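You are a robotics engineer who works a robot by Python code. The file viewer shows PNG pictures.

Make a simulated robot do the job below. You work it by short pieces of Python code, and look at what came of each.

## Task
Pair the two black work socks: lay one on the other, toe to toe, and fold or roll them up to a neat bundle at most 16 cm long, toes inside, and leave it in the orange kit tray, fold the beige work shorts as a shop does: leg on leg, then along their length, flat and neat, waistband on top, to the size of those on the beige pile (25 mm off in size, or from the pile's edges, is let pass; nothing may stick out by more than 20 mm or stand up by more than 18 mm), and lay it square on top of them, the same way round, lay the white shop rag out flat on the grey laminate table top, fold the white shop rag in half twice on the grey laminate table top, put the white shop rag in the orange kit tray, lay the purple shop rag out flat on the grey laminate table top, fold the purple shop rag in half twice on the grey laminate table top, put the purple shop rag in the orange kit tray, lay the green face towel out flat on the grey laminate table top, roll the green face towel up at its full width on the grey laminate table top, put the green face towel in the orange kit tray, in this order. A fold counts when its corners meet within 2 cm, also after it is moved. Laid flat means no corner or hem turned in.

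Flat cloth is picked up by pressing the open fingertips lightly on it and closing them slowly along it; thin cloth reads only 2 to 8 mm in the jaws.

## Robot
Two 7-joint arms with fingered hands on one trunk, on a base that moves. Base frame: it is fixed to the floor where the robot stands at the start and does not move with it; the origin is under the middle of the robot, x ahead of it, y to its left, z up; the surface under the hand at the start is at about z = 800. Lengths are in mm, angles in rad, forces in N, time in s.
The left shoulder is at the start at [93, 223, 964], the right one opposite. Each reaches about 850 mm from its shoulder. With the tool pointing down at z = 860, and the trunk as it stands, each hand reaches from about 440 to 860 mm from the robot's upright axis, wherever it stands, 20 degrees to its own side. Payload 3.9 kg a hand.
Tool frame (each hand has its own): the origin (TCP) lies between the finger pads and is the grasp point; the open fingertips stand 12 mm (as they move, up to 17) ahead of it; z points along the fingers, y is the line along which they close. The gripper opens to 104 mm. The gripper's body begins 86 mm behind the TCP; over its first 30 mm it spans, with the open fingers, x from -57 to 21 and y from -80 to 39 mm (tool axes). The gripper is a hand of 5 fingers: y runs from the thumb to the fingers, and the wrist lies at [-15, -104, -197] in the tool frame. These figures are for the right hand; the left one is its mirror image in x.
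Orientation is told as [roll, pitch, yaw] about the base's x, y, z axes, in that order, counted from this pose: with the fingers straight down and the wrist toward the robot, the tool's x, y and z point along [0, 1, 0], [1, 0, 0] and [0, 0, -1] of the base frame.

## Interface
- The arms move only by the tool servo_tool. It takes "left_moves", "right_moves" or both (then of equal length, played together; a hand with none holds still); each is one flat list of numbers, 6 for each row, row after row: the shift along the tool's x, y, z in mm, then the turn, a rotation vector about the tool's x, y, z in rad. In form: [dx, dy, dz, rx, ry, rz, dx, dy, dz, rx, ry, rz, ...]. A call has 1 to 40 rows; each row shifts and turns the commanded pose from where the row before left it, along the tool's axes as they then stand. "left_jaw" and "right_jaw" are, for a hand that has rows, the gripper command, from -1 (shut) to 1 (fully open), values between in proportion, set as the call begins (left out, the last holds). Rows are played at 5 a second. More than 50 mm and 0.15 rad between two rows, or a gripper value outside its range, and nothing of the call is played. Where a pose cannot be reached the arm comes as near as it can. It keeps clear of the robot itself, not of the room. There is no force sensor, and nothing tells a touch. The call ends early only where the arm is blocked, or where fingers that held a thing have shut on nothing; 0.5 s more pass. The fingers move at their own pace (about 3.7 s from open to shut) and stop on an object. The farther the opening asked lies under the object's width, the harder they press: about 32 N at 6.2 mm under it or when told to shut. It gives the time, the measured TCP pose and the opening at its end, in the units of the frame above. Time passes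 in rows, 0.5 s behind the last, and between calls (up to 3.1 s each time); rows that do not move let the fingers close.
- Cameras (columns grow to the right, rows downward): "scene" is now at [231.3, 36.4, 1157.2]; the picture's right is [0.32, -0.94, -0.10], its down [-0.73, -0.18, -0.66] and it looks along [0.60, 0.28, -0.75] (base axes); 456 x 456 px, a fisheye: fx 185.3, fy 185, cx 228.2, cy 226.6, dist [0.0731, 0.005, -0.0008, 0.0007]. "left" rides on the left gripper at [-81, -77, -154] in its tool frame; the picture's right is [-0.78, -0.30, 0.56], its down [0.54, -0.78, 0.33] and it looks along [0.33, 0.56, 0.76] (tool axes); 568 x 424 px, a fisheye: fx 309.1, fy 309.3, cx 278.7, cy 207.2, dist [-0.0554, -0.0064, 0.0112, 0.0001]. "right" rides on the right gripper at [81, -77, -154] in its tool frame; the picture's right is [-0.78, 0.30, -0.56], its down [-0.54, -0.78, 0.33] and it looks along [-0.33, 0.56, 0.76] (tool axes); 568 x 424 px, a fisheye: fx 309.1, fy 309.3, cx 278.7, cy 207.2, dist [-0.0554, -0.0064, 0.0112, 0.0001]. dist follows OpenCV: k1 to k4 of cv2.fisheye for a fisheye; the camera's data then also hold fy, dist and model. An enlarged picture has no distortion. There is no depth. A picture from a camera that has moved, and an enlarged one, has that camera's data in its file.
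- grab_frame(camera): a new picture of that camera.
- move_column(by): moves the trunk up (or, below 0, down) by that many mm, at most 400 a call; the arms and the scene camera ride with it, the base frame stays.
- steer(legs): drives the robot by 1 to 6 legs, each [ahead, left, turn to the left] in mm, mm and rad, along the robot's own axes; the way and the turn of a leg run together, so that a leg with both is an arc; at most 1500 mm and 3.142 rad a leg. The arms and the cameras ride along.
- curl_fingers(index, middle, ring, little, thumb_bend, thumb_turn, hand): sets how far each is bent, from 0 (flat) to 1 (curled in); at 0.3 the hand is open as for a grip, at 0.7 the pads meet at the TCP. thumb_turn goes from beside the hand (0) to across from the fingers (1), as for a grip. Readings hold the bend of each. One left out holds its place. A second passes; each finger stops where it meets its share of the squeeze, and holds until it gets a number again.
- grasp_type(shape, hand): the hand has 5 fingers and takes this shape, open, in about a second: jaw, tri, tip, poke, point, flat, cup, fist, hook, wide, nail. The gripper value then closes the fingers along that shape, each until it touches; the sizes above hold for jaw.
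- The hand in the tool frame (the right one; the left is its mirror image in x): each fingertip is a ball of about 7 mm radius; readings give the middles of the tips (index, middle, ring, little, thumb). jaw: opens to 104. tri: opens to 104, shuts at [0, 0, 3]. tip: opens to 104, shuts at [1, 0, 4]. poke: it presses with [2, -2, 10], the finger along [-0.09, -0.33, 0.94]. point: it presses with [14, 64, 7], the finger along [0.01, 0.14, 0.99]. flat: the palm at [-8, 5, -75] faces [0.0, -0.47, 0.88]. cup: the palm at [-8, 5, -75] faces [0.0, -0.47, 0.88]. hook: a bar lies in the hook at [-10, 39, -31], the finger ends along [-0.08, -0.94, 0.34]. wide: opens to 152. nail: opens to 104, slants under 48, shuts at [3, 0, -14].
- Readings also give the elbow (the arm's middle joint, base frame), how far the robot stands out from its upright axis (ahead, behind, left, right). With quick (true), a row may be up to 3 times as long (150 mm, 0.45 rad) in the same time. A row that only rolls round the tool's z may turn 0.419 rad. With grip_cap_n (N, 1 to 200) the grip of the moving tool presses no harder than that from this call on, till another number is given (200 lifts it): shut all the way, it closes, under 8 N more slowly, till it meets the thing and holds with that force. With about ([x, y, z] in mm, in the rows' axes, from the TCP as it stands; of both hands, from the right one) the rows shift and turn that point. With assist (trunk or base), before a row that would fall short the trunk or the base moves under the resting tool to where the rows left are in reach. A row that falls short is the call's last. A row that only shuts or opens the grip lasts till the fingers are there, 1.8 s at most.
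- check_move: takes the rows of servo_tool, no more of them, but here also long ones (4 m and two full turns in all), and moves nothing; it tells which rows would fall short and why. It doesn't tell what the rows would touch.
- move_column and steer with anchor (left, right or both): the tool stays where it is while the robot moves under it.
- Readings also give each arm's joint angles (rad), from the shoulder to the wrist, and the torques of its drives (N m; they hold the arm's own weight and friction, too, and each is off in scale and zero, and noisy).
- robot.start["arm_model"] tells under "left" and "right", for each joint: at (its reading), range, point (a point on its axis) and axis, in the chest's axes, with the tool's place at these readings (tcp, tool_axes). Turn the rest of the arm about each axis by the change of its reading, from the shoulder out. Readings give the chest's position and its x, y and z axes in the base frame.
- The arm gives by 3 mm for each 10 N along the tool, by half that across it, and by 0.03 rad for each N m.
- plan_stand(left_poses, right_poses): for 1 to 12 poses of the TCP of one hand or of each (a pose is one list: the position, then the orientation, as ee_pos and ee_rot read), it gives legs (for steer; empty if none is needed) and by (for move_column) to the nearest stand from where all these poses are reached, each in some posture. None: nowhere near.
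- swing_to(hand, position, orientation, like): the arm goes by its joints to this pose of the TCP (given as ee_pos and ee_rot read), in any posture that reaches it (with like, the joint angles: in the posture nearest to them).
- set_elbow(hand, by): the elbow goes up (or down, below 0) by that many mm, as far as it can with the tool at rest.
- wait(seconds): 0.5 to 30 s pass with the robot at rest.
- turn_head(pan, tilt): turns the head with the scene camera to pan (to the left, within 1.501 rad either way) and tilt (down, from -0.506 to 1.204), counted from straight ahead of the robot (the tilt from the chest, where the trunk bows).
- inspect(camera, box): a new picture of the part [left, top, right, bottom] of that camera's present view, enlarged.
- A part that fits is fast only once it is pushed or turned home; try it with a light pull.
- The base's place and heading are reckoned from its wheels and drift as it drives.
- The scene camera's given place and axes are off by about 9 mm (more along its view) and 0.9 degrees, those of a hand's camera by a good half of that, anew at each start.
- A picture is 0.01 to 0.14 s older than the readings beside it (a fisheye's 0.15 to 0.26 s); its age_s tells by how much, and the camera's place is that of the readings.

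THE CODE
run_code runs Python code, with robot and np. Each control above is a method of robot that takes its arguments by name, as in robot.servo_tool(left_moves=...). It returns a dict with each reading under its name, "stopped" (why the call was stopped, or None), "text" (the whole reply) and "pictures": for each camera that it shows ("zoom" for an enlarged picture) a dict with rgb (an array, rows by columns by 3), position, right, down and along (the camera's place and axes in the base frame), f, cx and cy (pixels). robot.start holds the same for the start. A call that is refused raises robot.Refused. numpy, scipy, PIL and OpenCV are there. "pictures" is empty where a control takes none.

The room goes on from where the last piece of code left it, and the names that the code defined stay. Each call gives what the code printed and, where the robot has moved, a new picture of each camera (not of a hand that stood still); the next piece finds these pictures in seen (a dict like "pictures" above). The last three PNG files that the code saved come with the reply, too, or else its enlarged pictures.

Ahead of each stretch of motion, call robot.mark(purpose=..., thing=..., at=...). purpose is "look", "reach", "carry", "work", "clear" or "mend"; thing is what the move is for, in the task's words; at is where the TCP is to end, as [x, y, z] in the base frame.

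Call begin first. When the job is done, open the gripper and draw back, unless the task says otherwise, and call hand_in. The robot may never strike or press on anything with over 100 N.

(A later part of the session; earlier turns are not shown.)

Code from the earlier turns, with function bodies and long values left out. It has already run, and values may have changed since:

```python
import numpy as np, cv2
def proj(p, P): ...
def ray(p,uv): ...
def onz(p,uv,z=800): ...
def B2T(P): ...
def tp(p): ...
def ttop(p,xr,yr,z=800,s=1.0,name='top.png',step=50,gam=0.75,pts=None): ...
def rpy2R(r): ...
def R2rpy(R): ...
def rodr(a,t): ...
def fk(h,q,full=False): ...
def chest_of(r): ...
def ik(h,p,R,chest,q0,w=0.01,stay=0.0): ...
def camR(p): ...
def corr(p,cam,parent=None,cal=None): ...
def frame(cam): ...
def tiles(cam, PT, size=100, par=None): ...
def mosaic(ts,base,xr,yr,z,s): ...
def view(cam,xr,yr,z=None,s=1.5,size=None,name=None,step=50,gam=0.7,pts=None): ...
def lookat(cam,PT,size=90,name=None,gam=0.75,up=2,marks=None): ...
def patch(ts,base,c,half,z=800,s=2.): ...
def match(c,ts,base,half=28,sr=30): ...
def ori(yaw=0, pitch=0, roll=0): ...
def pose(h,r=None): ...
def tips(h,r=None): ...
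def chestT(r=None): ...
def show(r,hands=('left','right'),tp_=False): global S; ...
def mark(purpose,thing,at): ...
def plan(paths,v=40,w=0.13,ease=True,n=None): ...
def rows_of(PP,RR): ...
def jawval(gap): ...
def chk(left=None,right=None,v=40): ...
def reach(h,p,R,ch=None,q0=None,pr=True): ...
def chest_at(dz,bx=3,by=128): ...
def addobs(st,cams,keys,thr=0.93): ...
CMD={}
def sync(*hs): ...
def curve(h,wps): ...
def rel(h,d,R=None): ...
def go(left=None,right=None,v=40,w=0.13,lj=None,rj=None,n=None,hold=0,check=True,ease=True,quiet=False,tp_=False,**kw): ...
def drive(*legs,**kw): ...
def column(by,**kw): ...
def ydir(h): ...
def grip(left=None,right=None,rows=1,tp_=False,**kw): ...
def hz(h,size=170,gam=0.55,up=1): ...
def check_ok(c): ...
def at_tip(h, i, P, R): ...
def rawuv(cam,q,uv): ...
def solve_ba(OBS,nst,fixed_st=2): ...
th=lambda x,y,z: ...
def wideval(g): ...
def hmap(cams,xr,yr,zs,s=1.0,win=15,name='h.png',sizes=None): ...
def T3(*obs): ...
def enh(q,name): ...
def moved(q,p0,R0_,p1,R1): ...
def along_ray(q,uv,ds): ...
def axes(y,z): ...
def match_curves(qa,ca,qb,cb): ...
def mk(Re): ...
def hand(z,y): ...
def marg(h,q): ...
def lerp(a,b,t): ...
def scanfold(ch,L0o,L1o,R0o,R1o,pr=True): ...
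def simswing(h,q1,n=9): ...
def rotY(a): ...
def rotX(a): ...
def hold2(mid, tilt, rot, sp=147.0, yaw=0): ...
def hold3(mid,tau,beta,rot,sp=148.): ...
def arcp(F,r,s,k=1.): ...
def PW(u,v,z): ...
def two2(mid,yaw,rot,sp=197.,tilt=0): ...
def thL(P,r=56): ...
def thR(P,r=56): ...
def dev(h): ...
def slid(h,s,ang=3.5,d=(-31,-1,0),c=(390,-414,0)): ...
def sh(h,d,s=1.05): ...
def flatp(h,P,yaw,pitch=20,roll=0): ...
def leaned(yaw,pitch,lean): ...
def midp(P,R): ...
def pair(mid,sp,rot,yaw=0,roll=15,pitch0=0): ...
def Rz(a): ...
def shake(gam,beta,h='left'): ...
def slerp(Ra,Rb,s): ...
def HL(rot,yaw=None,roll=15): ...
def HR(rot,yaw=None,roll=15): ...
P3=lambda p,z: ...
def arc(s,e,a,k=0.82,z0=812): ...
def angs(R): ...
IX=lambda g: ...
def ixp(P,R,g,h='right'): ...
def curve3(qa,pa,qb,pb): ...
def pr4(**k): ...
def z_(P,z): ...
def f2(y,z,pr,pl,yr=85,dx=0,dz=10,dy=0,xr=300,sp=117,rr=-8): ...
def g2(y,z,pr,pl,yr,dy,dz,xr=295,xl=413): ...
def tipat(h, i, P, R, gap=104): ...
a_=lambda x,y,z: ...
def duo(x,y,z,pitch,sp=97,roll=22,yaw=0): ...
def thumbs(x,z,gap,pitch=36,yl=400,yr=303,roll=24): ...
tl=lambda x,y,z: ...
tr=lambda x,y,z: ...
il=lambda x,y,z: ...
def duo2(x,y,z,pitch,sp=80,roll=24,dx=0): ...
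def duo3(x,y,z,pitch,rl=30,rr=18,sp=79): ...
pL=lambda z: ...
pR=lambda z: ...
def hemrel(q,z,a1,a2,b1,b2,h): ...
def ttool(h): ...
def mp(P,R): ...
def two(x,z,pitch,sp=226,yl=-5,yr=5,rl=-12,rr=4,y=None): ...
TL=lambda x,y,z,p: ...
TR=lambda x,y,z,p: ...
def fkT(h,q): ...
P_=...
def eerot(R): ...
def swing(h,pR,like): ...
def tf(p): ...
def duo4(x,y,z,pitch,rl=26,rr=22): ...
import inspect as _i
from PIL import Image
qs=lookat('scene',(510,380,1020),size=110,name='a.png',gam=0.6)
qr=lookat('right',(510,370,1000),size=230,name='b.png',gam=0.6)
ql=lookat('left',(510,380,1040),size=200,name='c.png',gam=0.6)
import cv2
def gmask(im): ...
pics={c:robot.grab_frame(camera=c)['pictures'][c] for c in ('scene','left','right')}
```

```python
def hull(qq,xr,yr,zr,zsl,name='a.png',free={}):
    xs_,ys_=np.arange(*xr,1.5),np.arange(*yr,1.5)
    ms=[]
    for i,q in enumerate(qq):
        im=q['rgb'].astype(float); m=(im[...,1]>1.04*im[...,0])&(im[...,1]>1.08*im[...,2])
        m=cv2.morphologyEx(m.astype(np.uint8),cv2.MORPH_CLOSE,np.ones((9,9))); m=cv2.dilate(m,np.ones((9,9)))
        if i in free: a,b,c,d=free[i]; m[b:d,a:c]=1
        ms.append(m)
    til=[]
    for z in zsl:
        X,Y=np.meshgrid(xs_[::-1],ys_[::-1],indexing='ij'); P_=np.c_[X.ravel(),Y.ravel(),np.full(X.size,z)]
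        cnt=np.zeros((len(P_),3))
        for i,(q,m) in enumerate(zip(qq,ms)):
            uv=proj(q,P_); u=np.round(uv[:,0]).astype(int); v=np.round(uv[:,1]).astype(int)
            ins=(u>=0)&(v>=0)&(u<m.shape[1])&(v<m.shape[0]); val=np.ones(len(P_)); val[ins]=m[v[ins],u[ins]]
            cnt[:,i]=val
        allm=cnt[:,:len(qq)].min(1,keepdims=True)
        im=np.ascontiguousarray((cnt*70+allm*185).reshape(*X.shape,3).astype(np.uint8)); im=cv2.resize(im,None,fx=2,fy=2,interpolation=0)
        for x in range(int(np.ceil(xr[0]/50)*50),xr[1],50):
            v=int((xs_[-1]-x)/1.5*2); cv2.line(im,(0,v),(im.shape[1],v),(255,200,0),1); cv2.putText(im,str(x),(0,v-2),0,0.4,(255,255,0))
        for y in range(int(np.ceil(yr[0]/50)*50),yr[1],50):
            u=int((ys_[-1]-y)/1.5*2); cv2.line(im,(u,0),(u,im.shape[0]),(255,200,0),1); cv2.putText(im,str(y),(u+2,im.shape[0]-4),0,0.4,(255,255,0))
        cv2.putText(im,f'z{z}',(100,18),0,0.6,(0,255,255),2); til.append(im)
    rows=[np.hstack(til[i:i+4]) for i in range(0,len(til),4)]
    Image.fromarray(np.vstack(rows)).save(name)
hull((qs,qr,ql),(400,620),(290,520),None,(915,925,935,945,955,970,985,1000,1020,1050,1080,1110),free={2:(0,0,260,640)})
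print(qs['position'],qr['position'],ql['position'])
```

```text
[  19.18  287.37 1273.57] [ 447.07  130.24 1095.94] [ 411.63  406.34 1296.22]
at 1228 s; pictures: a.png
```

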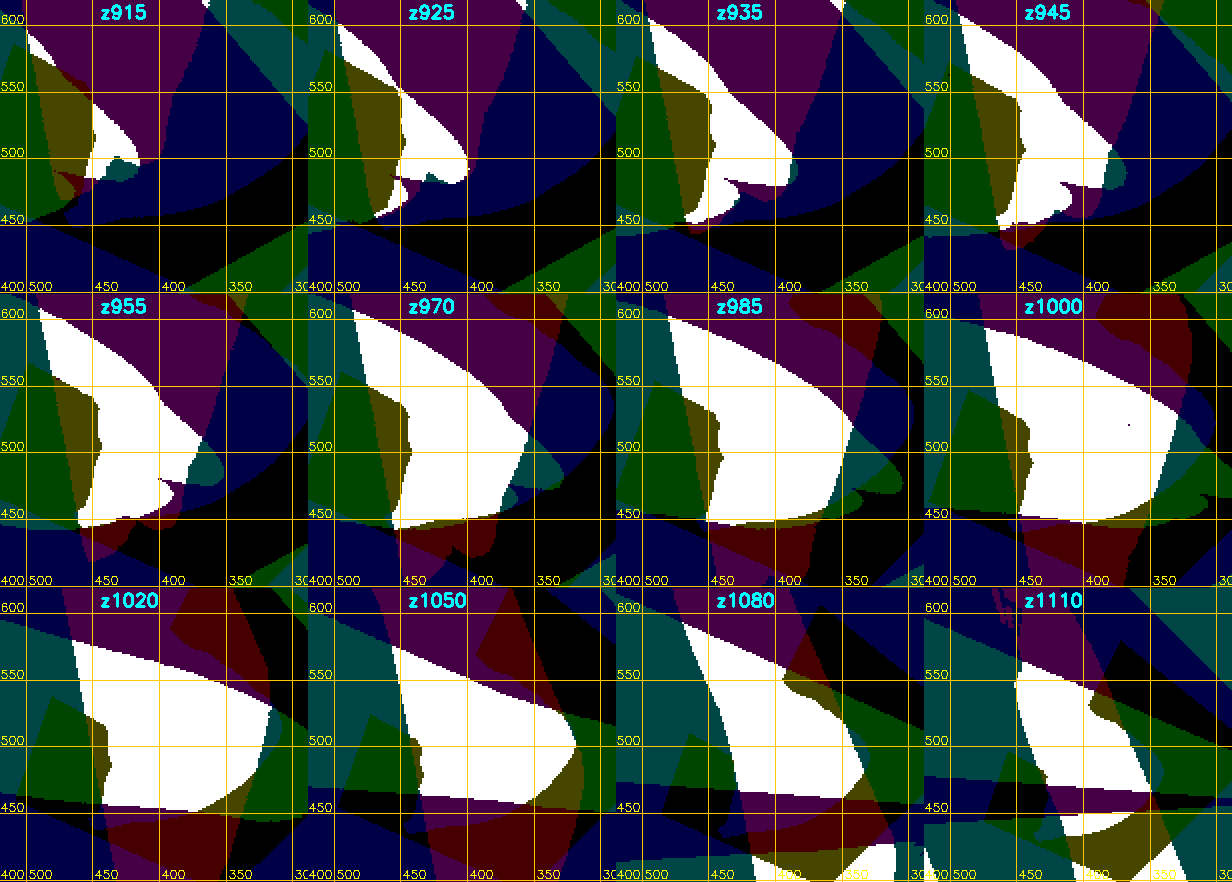

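```python
def cross(qa,pa,qb,poly,rng=(200,900)):
    poly=np.array(poly,float); t=np.linspace(0,len(poly)-1,400)
    pl=np.c_[np.interp(t,range(len(poly)),poly[:,0]),np.interp(t,range(len(poly)),poly[:,1])]
    d=ray(qa,pa); ss=np.arange(*rng,0.5); P=np.asarray(qa['position'])+ss[:,None]*d
    uv=proj(qb,P); D=np.linalg.norm(uv[:,None]-pl[None],axis=2).min(1); i=D.argmin(); return P[i].round(1),D[i].round(1)
far=[(140,25),(290,130),(500,300),(720,470),(860,570)]
near=[(0,150),(130,320),(330,540),(450,680),(590,860)]
mid=[(40,40),(200,200),(420,400),(620,540),(780,640)]
for pa in [(400,195),(445,238),(500,310),(560,385),(620,455),(650,495)]:
    print(pa,cross(qs,pa,qr,far),cross(qs,pa,qr,mid),cross(qs,pa,qr,near))
print(tips('left').round(1), tips('right').round(1), angs)
```

```text
(400, 195) (array([ 513.2,  398.5, 1140.6]), np.float64(32.7)) (array([ 501.8,  396. , 1143.7]), np.float64(59.5)) (array([ 499. ,  395.4, 1144.4]), np.float64(173.4))
(445, 238) (array([ 510. ,  384.7, 1128.4]), np.float64(1.0)) (array([ 492.1,  381.2, 1133.7]), np.float64(1.5)) (array([ 486.4,  380. , 1135.4]), np.float64(87.6))
(500, 310) (array([ 516.3,  369.8, 1102.9]), np.float64(1.4)) (array([ 490.6,  365.5, 1111.8]), np.float64(1.5)) (array([ 471.9,  362.4, 1118.2]), np.float64(1.2))
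(560, 385) (array([ 522.7,  351.3, 1073.7]), np.float64(0.6)) (array([ 490.8,  347.2, 1086.3]), np.float64(0.7)) (array([ 465.5,  344. , 1096.4]), np.float64(0.3))
(620, 455) (array([ 530.7,  330.3, 1042.4]), np.float64(0.8)) (array([ 497.6,  327.6, 1057.4]), np.float64(1.0)) (array([ 459.9,  324.4, 1074.4]), np.float64(1.1))
(650, 495) (array([ 525.8,  318.4, 1027.7]), np.float64(45.5)) (array([ 504.2,  317.1, 1038.1]), np.float64(0.3)) (array([ 456.6,  314.2, 1061.2]), np.float64(1.1))
[[ 515.5  404.1 1131.6]
 [ 506.1  436.7 1182.5]
 [ 505.6  456.6 1183.6]
 [ 507.   467.8 1184.6]
 [ 507.2  416.3 1127.6]] [[503.  234.1 928.1]
 [497.2 184.6 954.9]
 [497.7 166.8 946.5]
 [501.1 154.8 942.4]
 [462.1 218.3 932. ]] <function angs at 0x7fc63809c180>
at 1228 s; pictures: none, as the robot has not moved
```

```python
sync()
Rr=ori(0,0,58); Pg=np.array([495,379,1102.])
way=[(np.array([488,255,1060.]),ori(8,-2,56)),(Pg-60*Rr[:,2],Rr),(Pg,Rr)]
print(chk(right=way)['text'][:400])
mark('reach','green face towel',Pg)
go(right=way,rj=jawval(68),hold=2)
qs=lookat('scene',(505,385,1105),size=60,name='a.png',gam=0.6)
qr=lookat('right',(500,385,1100),size=170,name='b.png',gam=0.6)
ql=lookat('left',(505,385,1100),size=170,name='c.png',gam=0.6)
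```

```text
every row is in reach
right fingertips at the last pose, as now bent (base frame): [[354.0, 535.0, 1100.0], [347.0, 482.0, 1120.0], [349.0, 466.0, 1110.0], [352.0, 455.0, 1105.0], [313.0, 519.0, 1101.0]]
t 1231.3 stopped None baseT [-122.  279.] 0.015
  right [ 494.3  378.4 1102.2] ypr [ 0.1 -0.  58.1] gap 71.5 q [ 1.56  0.3  -0.97  1.47  1.09 -0.99  1.46] el [ 247.  -21. 1046.]
at 1232 s; pictures: scene, right, a.png, b.png, c.png
```

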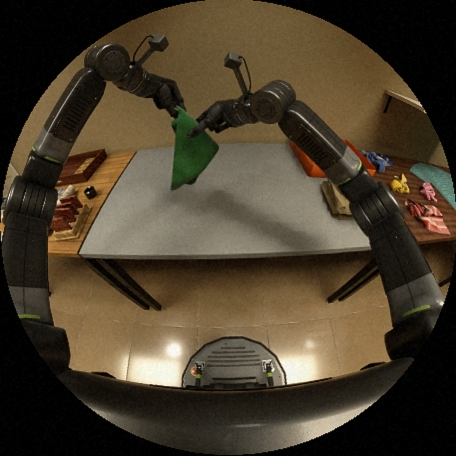

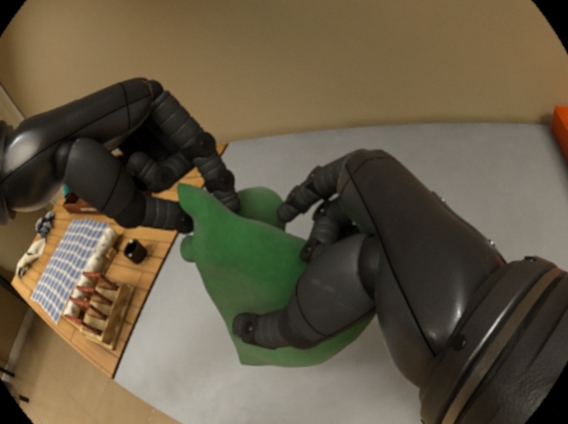

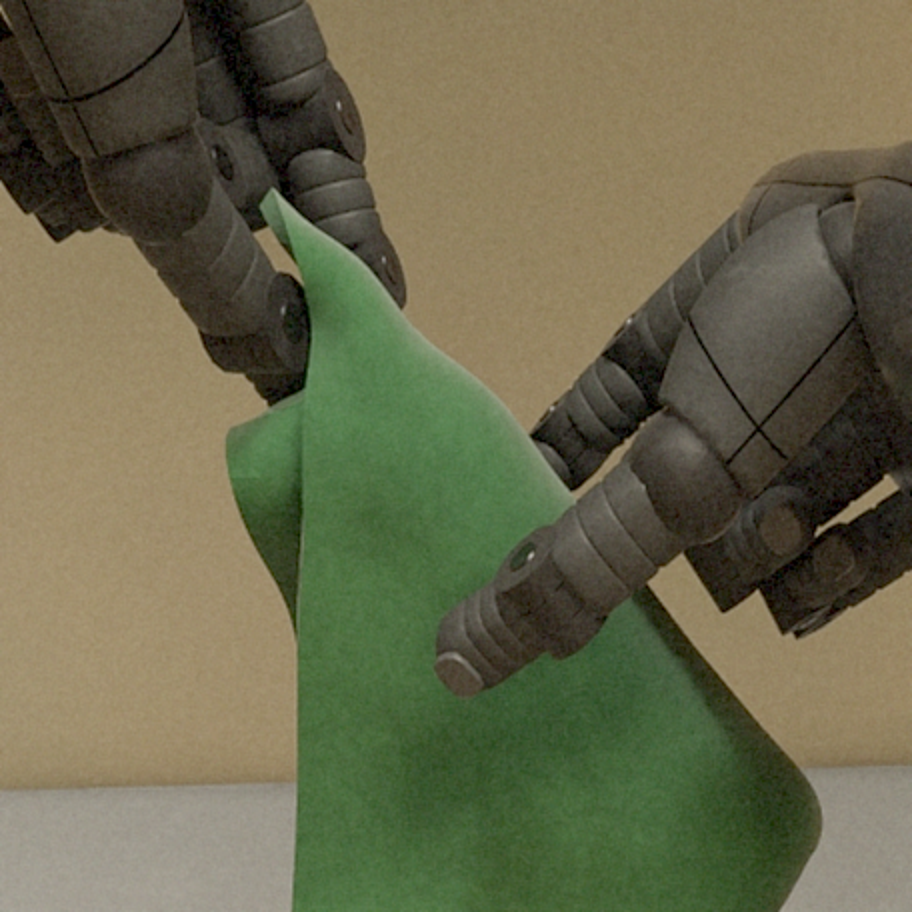

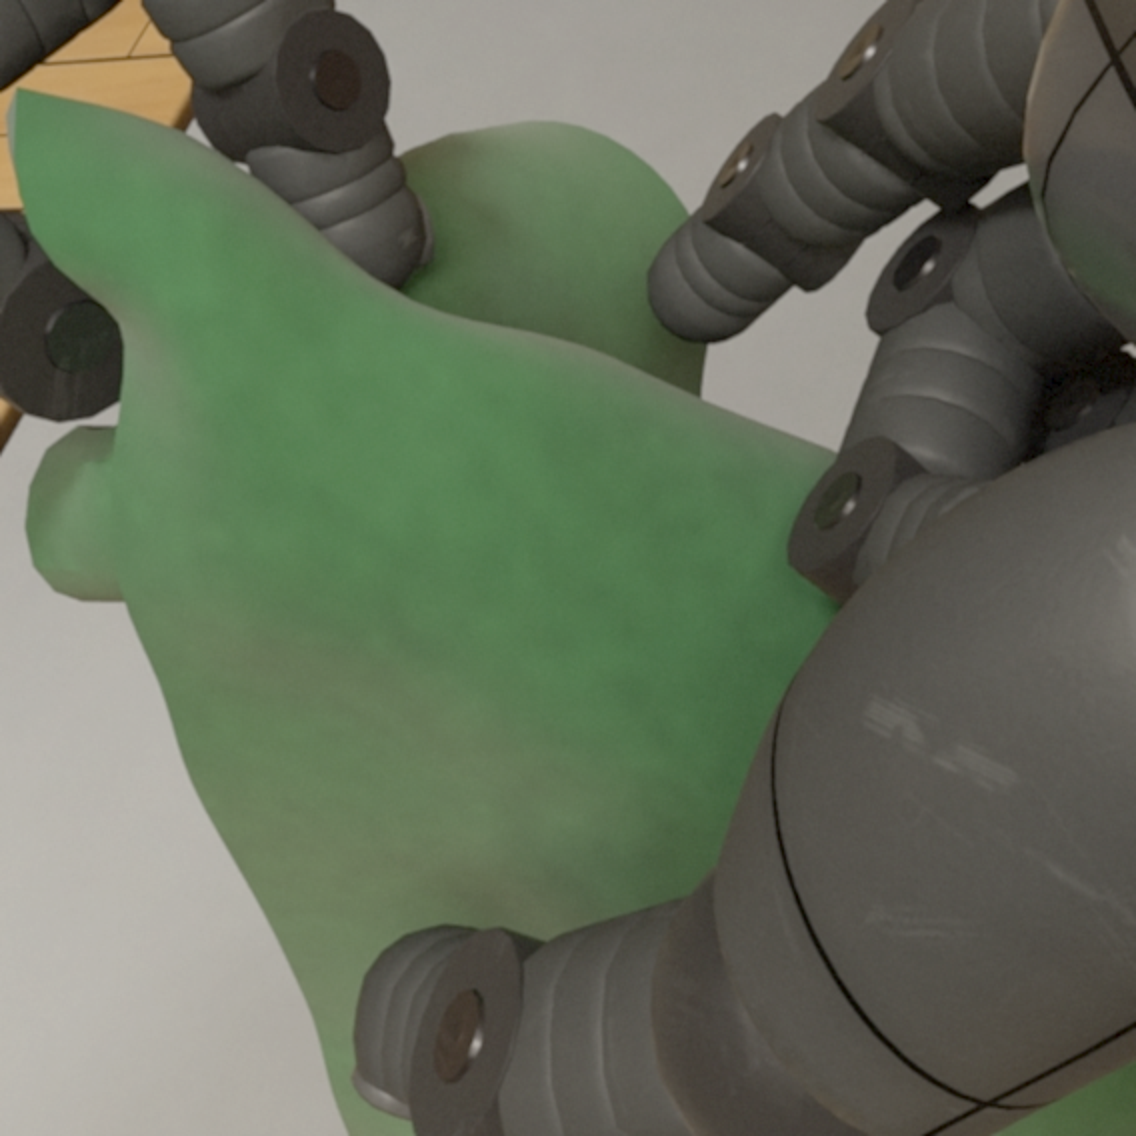

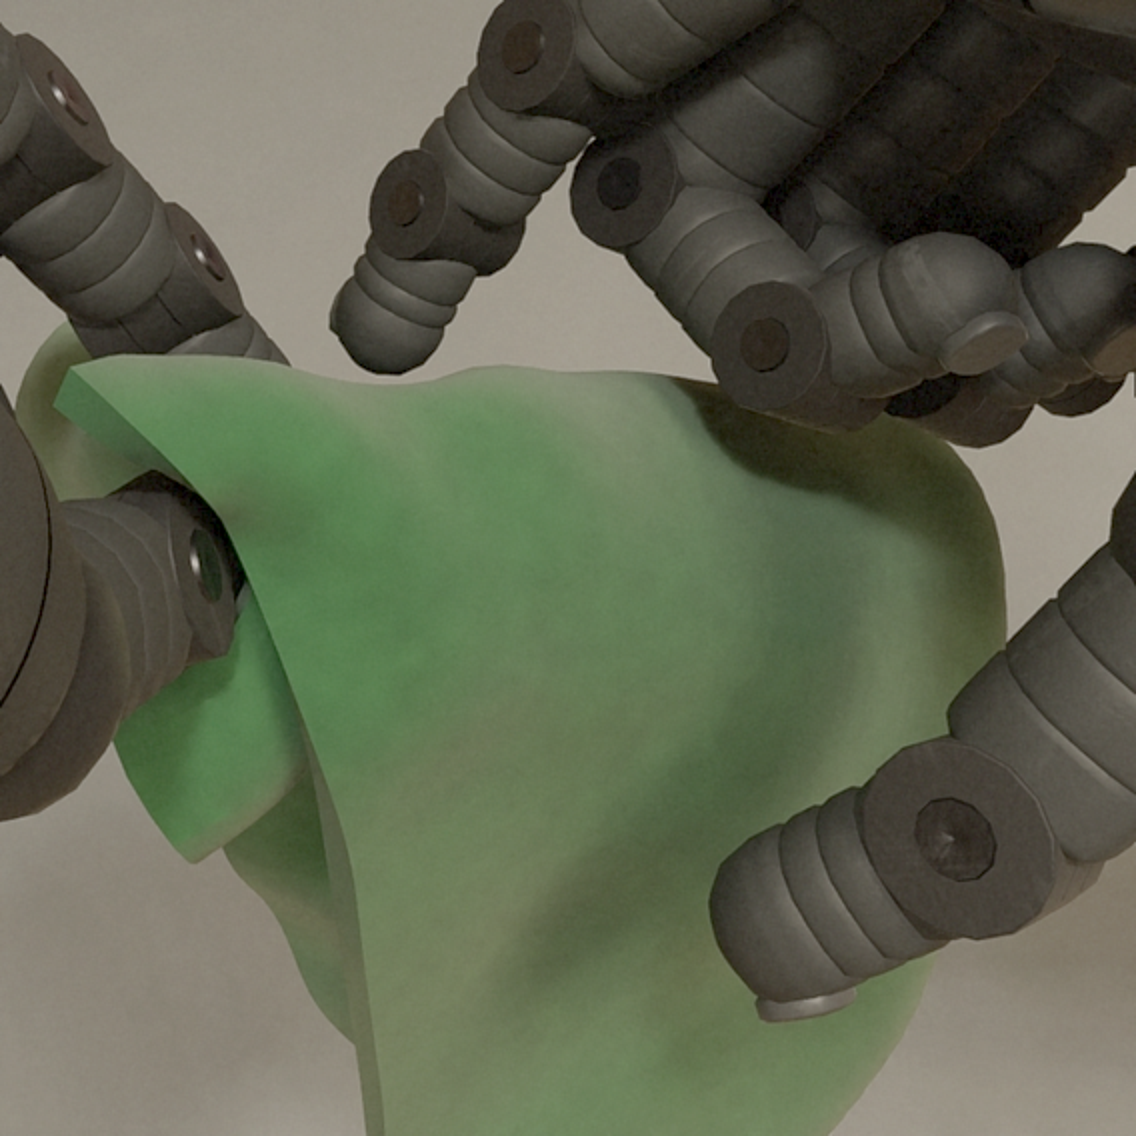

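```python
mark('reach','green face towel',Pg+5*Rr[:,2])
go(right=[(Pg+5*Rr[:,2]+np.array([3,0,0]),Rr)],n=5,rj=-1,hold=10,grip_cap_n=12)
qs=lookat('scene',(505,385,1105),size=60,name='a.png',gam=0.6)
qr=lookat('right',(500,385,1100),size=170,name='b.png',gam=0.6)
ql=lookat('left',(505,385,1100),size=170,name='c.png',gam=0.6)
```

```text
t 1237.8 stopped None baseT [-122.  279.] 0.015
  right [ 498.1  382.6 1099.9] ypr [ 0.1 -0.  58.1] gap 0.3 q [ 1.56  0.28 -0.97  1.45  1.09 -0.98  1.45] el [ 248.  -17. 1046.]
at 1238 s; pictures: scene, right, a.png, b.png, c.png
```

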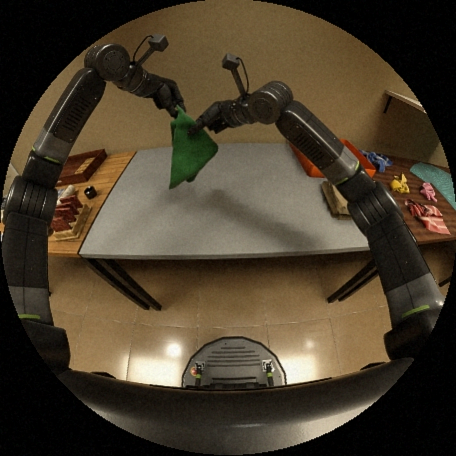

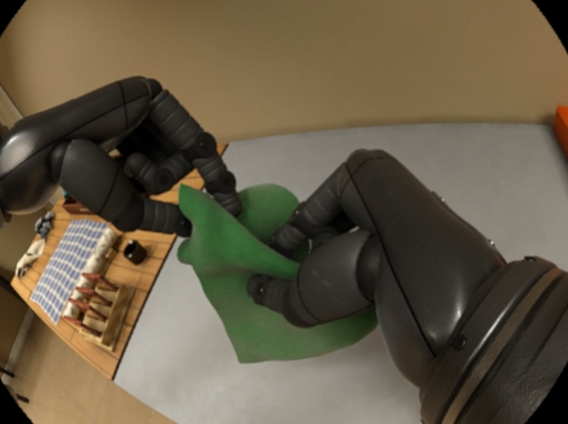

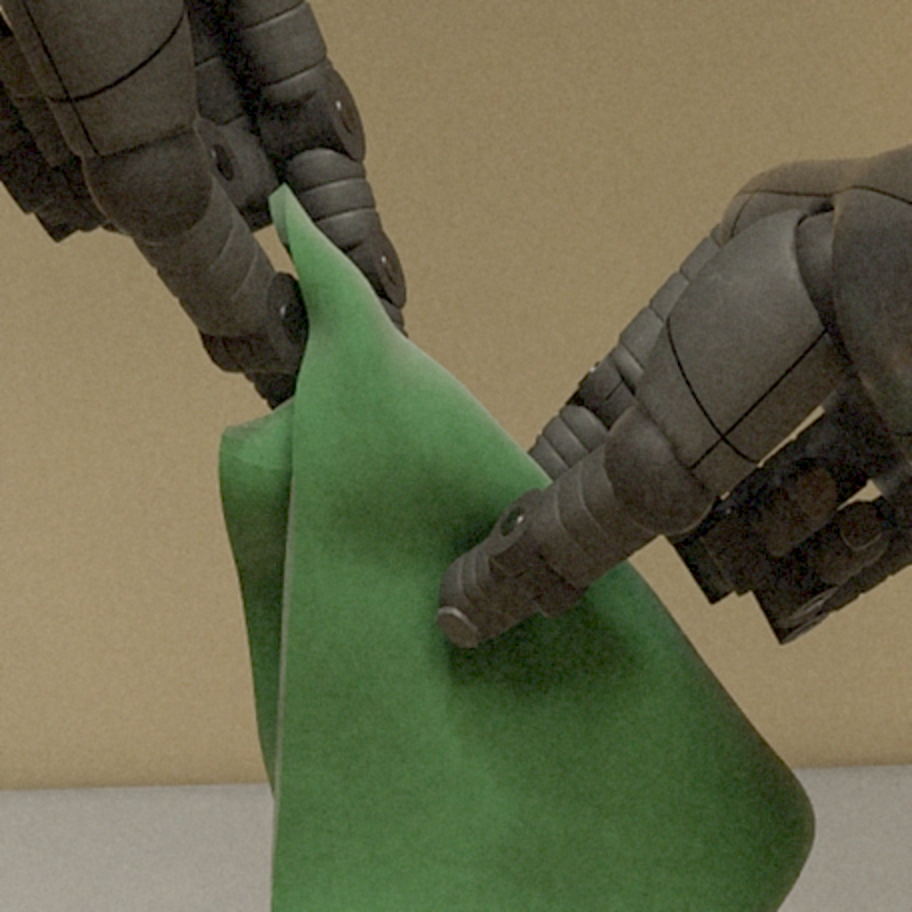

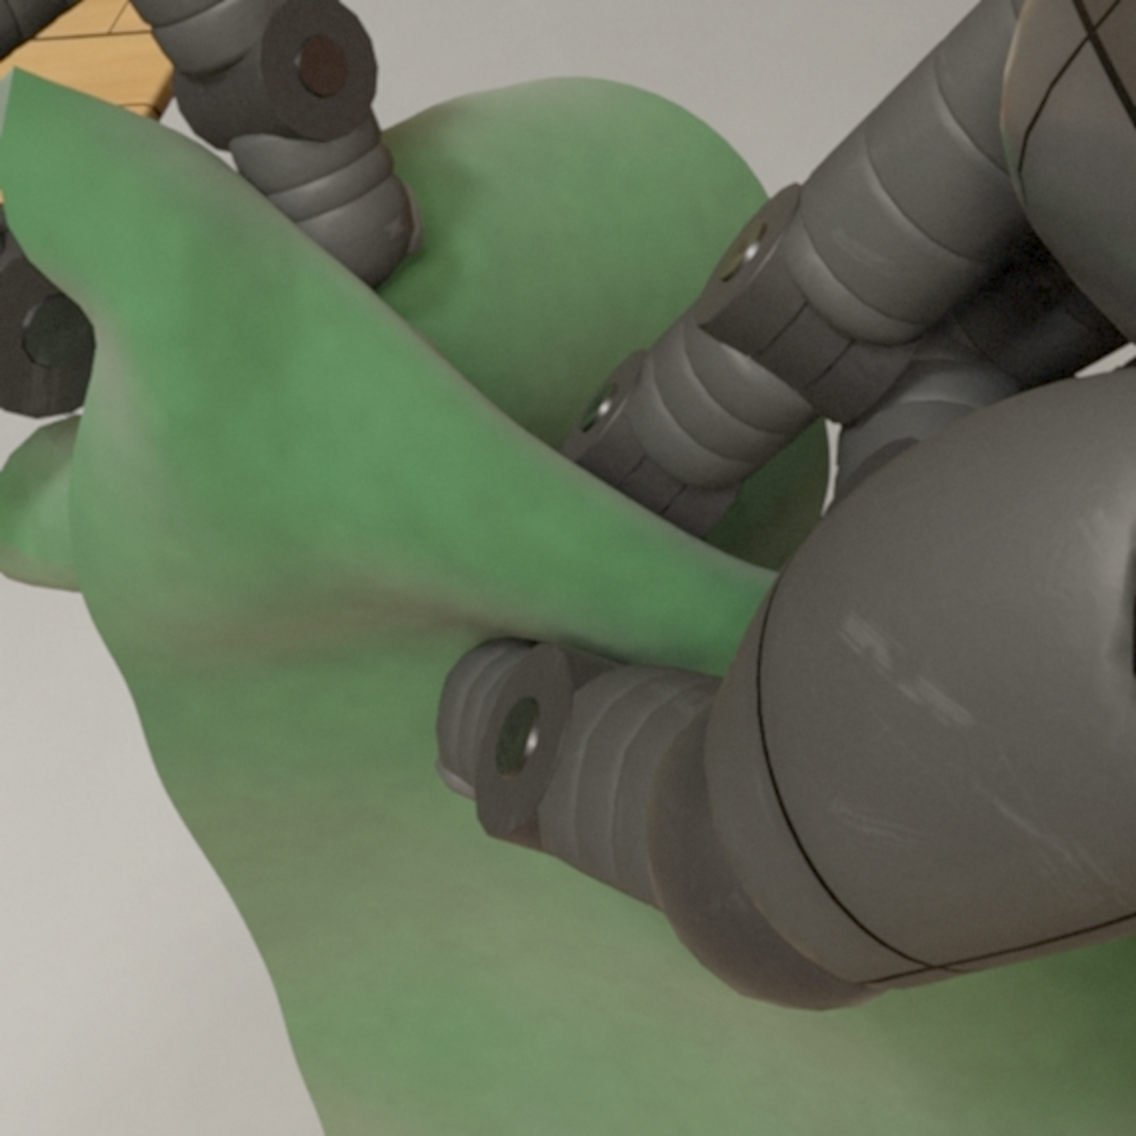

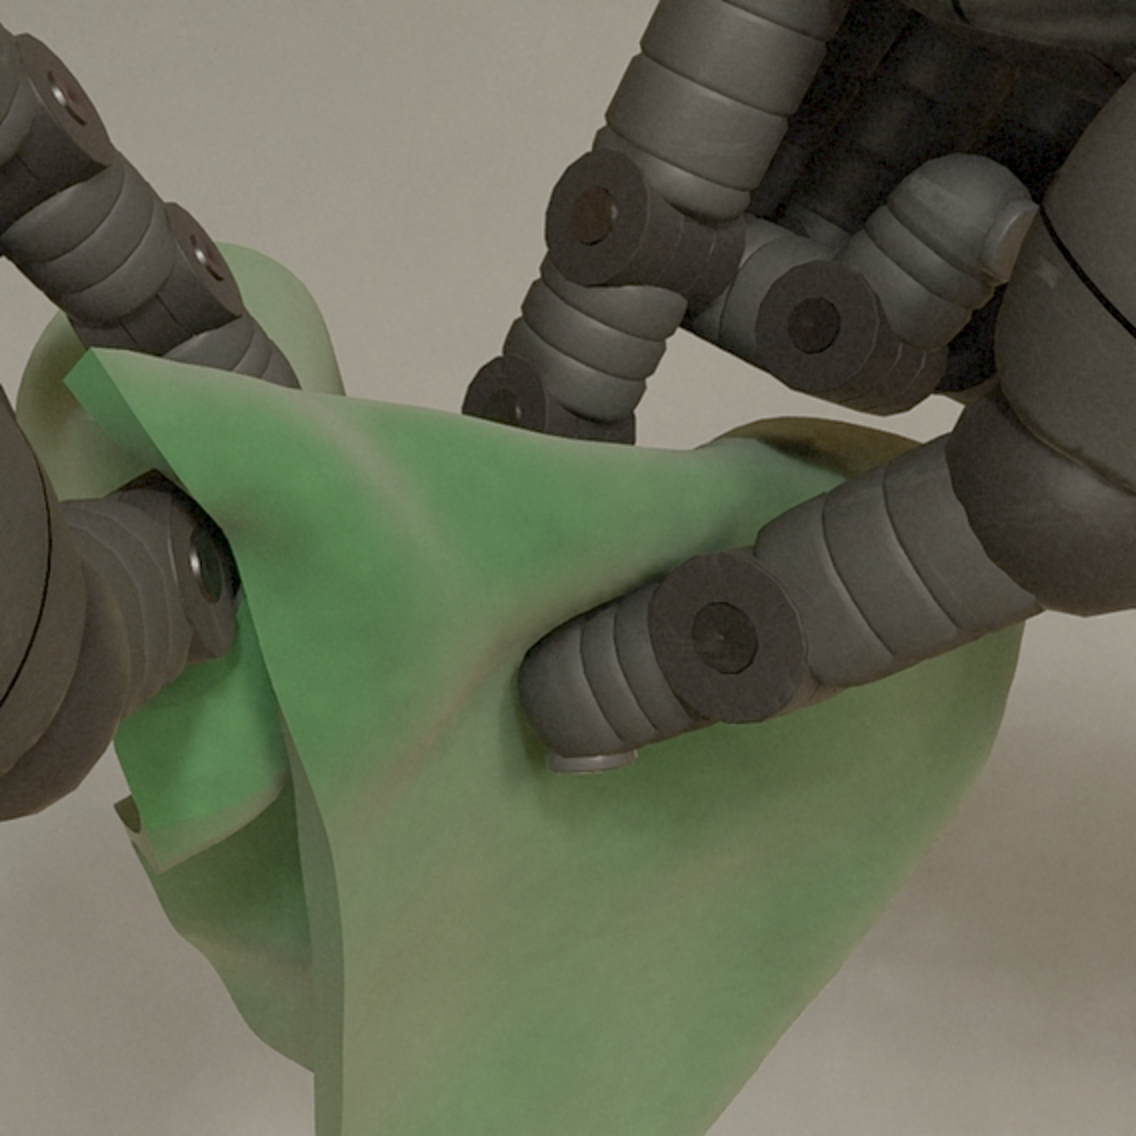

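```python
pl,Rl=CMD['left']; pr,Rr=CMD['right']
wl=[(pl+np.array([0,25,22]),ori(-8,8,-26)),(np.array([495,500,1130.]),ori(-8,5,-42)),(np.array([480,545,1050.]),ori(-10,0,-52))]
wr=[(pr+np.array([0,-4,4]),Rr),(np.array([492,355,1135.]),ori(0,0,50)),(np.array([485,345,1165.]),ori(0,0,42))]
print(chk(left=wl,right=wr)['text'][:200])
mark('clear','green face towel',pl)
go(left=[(pl,Rl)],n=1,lj=jawval(36),hold=5,quiet=True)
mark('reach','green face towel',wl[-1][0])
go(left=wl,right=wr,hold=4)
qs=lookat('scene',(490,370,1020),size=130,name='a.png',gam=0.6)
qr=lookat('right',(490,370,1020),size=240,name='b.png',gam=0.6)
ql=lookat('left',(490,380,980),size=260,name='c.png',gam=0.6)
```

```text
every row is in reach
left fingertips at the last pose, as now bent (base frame): [[270.0, 673.0, 1051.0], [253.0, 726.0, 1080.0], [247.0, 742.0, 1070.0], [246.0, 752.0, 1064.0], [257.0, 679.0, 1043.0
t 1242.8 stopped None baseT [-122.  278.] 0.015
  left [ 479.2  545.3 1049.8] ypr [-10.    0.1 -52.2] gap 36.2 q [ 1.38  0.88 -0.7   1.25  1.87 -1.28  0.39] el [ 133.  748. 1025.]
  right [ 484.5  344.8 1165.5] ypr [ 0.1 -0.2 42.1] gap 0.3 q [ 1.81  0.26 -0.98  1.33  1.22 -1.3   1.29] el [ 247.  -10. 1128.]
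at 1244 s; pictures: scene, right, left, a.png, b.png, c.png
```

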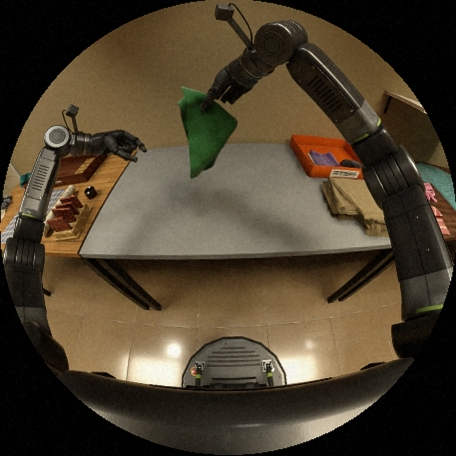

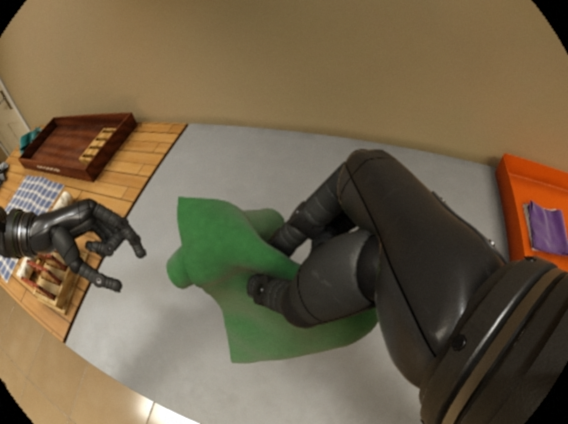

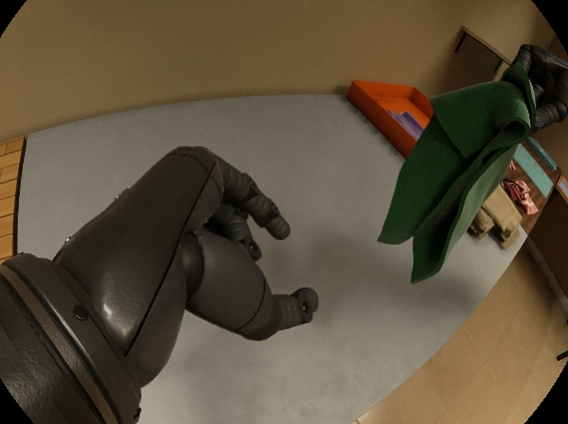

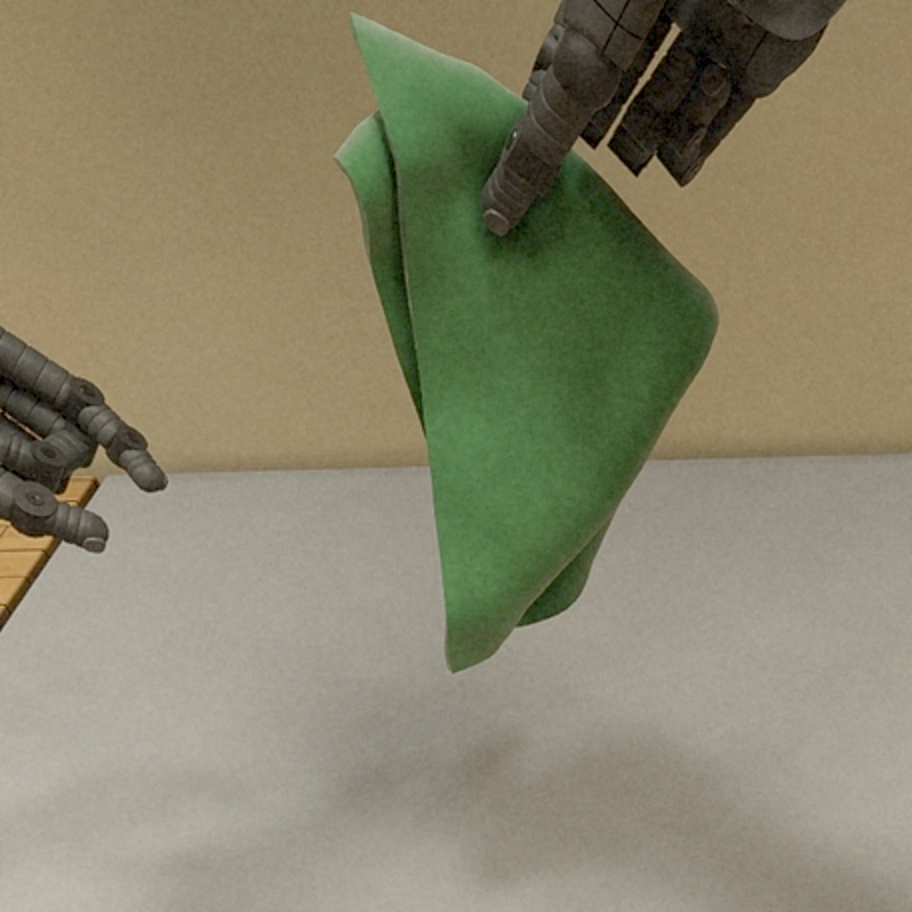

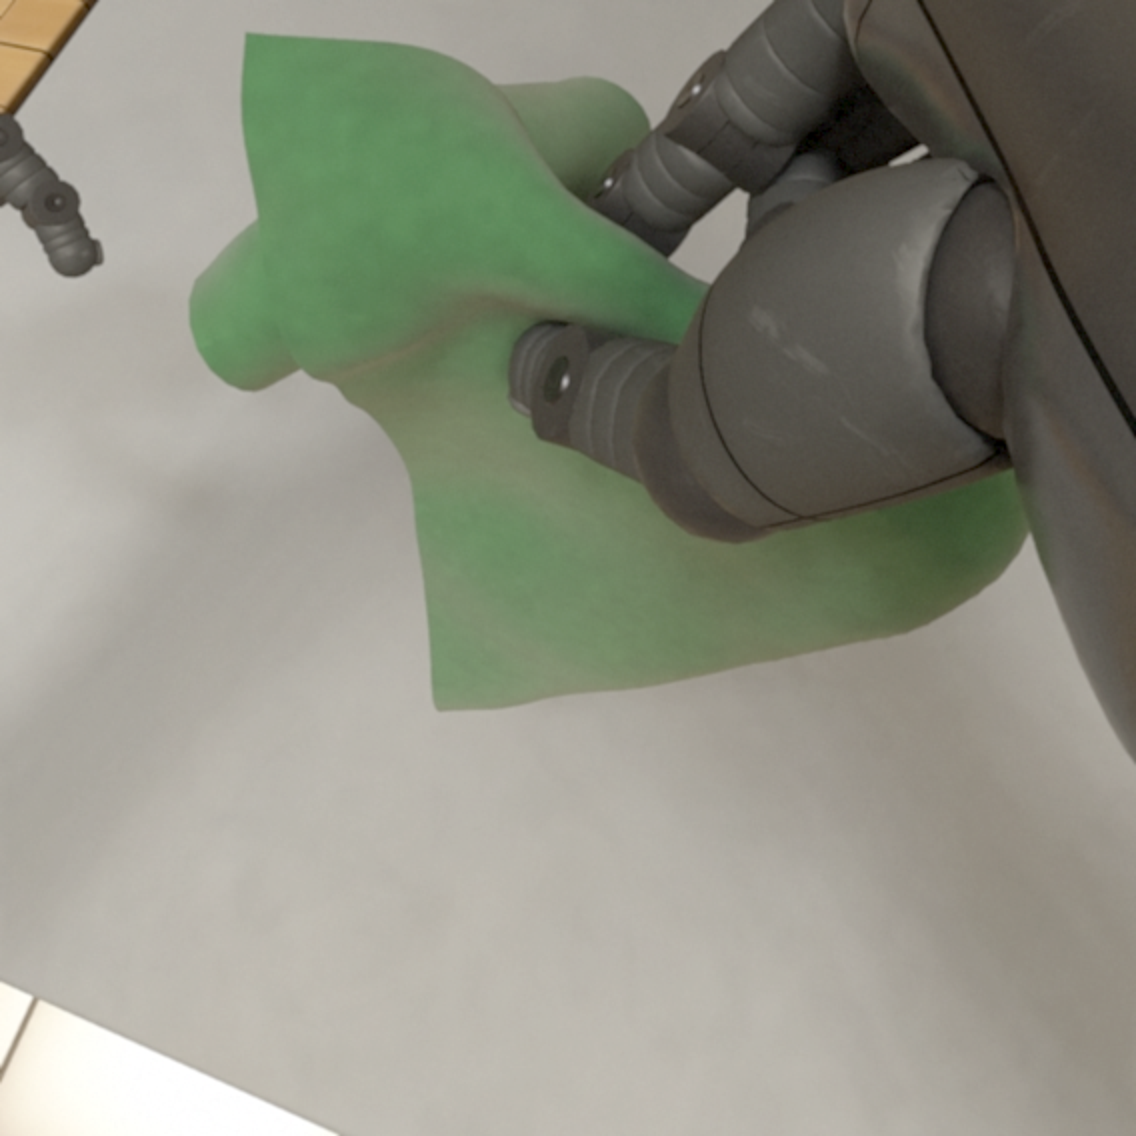

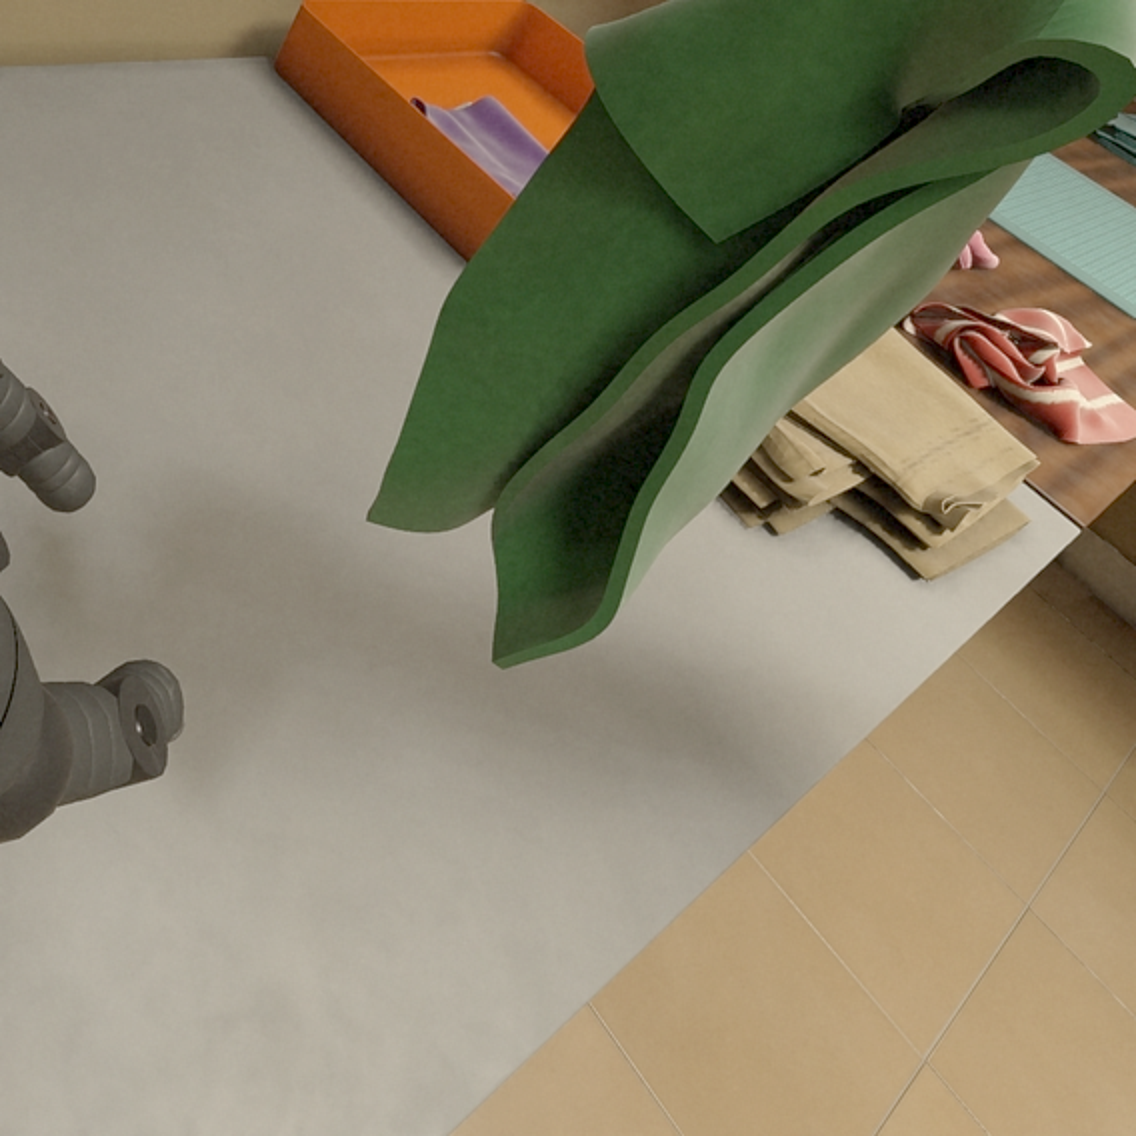

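```python
print('A',T3((qs,(453,672)),(ql,(503,665)),(qr,(437,710))))
print('A',T3((qs,(453,672)),(ql,(503,665))))
print('B',T3((qs,(352,13)),(qr,(246,33))))
print('C',T3((qs,(517,626)),(ql,(370,520))))
ql2=lookat('left',(490,390,1090),size=260,name='b.png',gam=0.55)
ql3=lookat('left',(465,380,985),size=110,name='c.png',gam=0.55)
qs3=lookat('scene',(465,380,985),size=50,name='a.png',gam=0.55)
```

```text
[429.9 395.6 985.2] [2.6 3.3 4.3]
A [429.86 395.58 985.18]
[433.1 393.5 982.9] [0.4 0.4]
A [433.1  393.54 982.85]
[ 487.7  396.3 1211.5] [0.1 0.1]
B [ 487.66  396.3  1211.48]
[502.6 373.4 959.5] [2.8 2.8]
C [502.59 373.41 959.45]
at 1244 s; pictures: b.png, c.png, a.png
```

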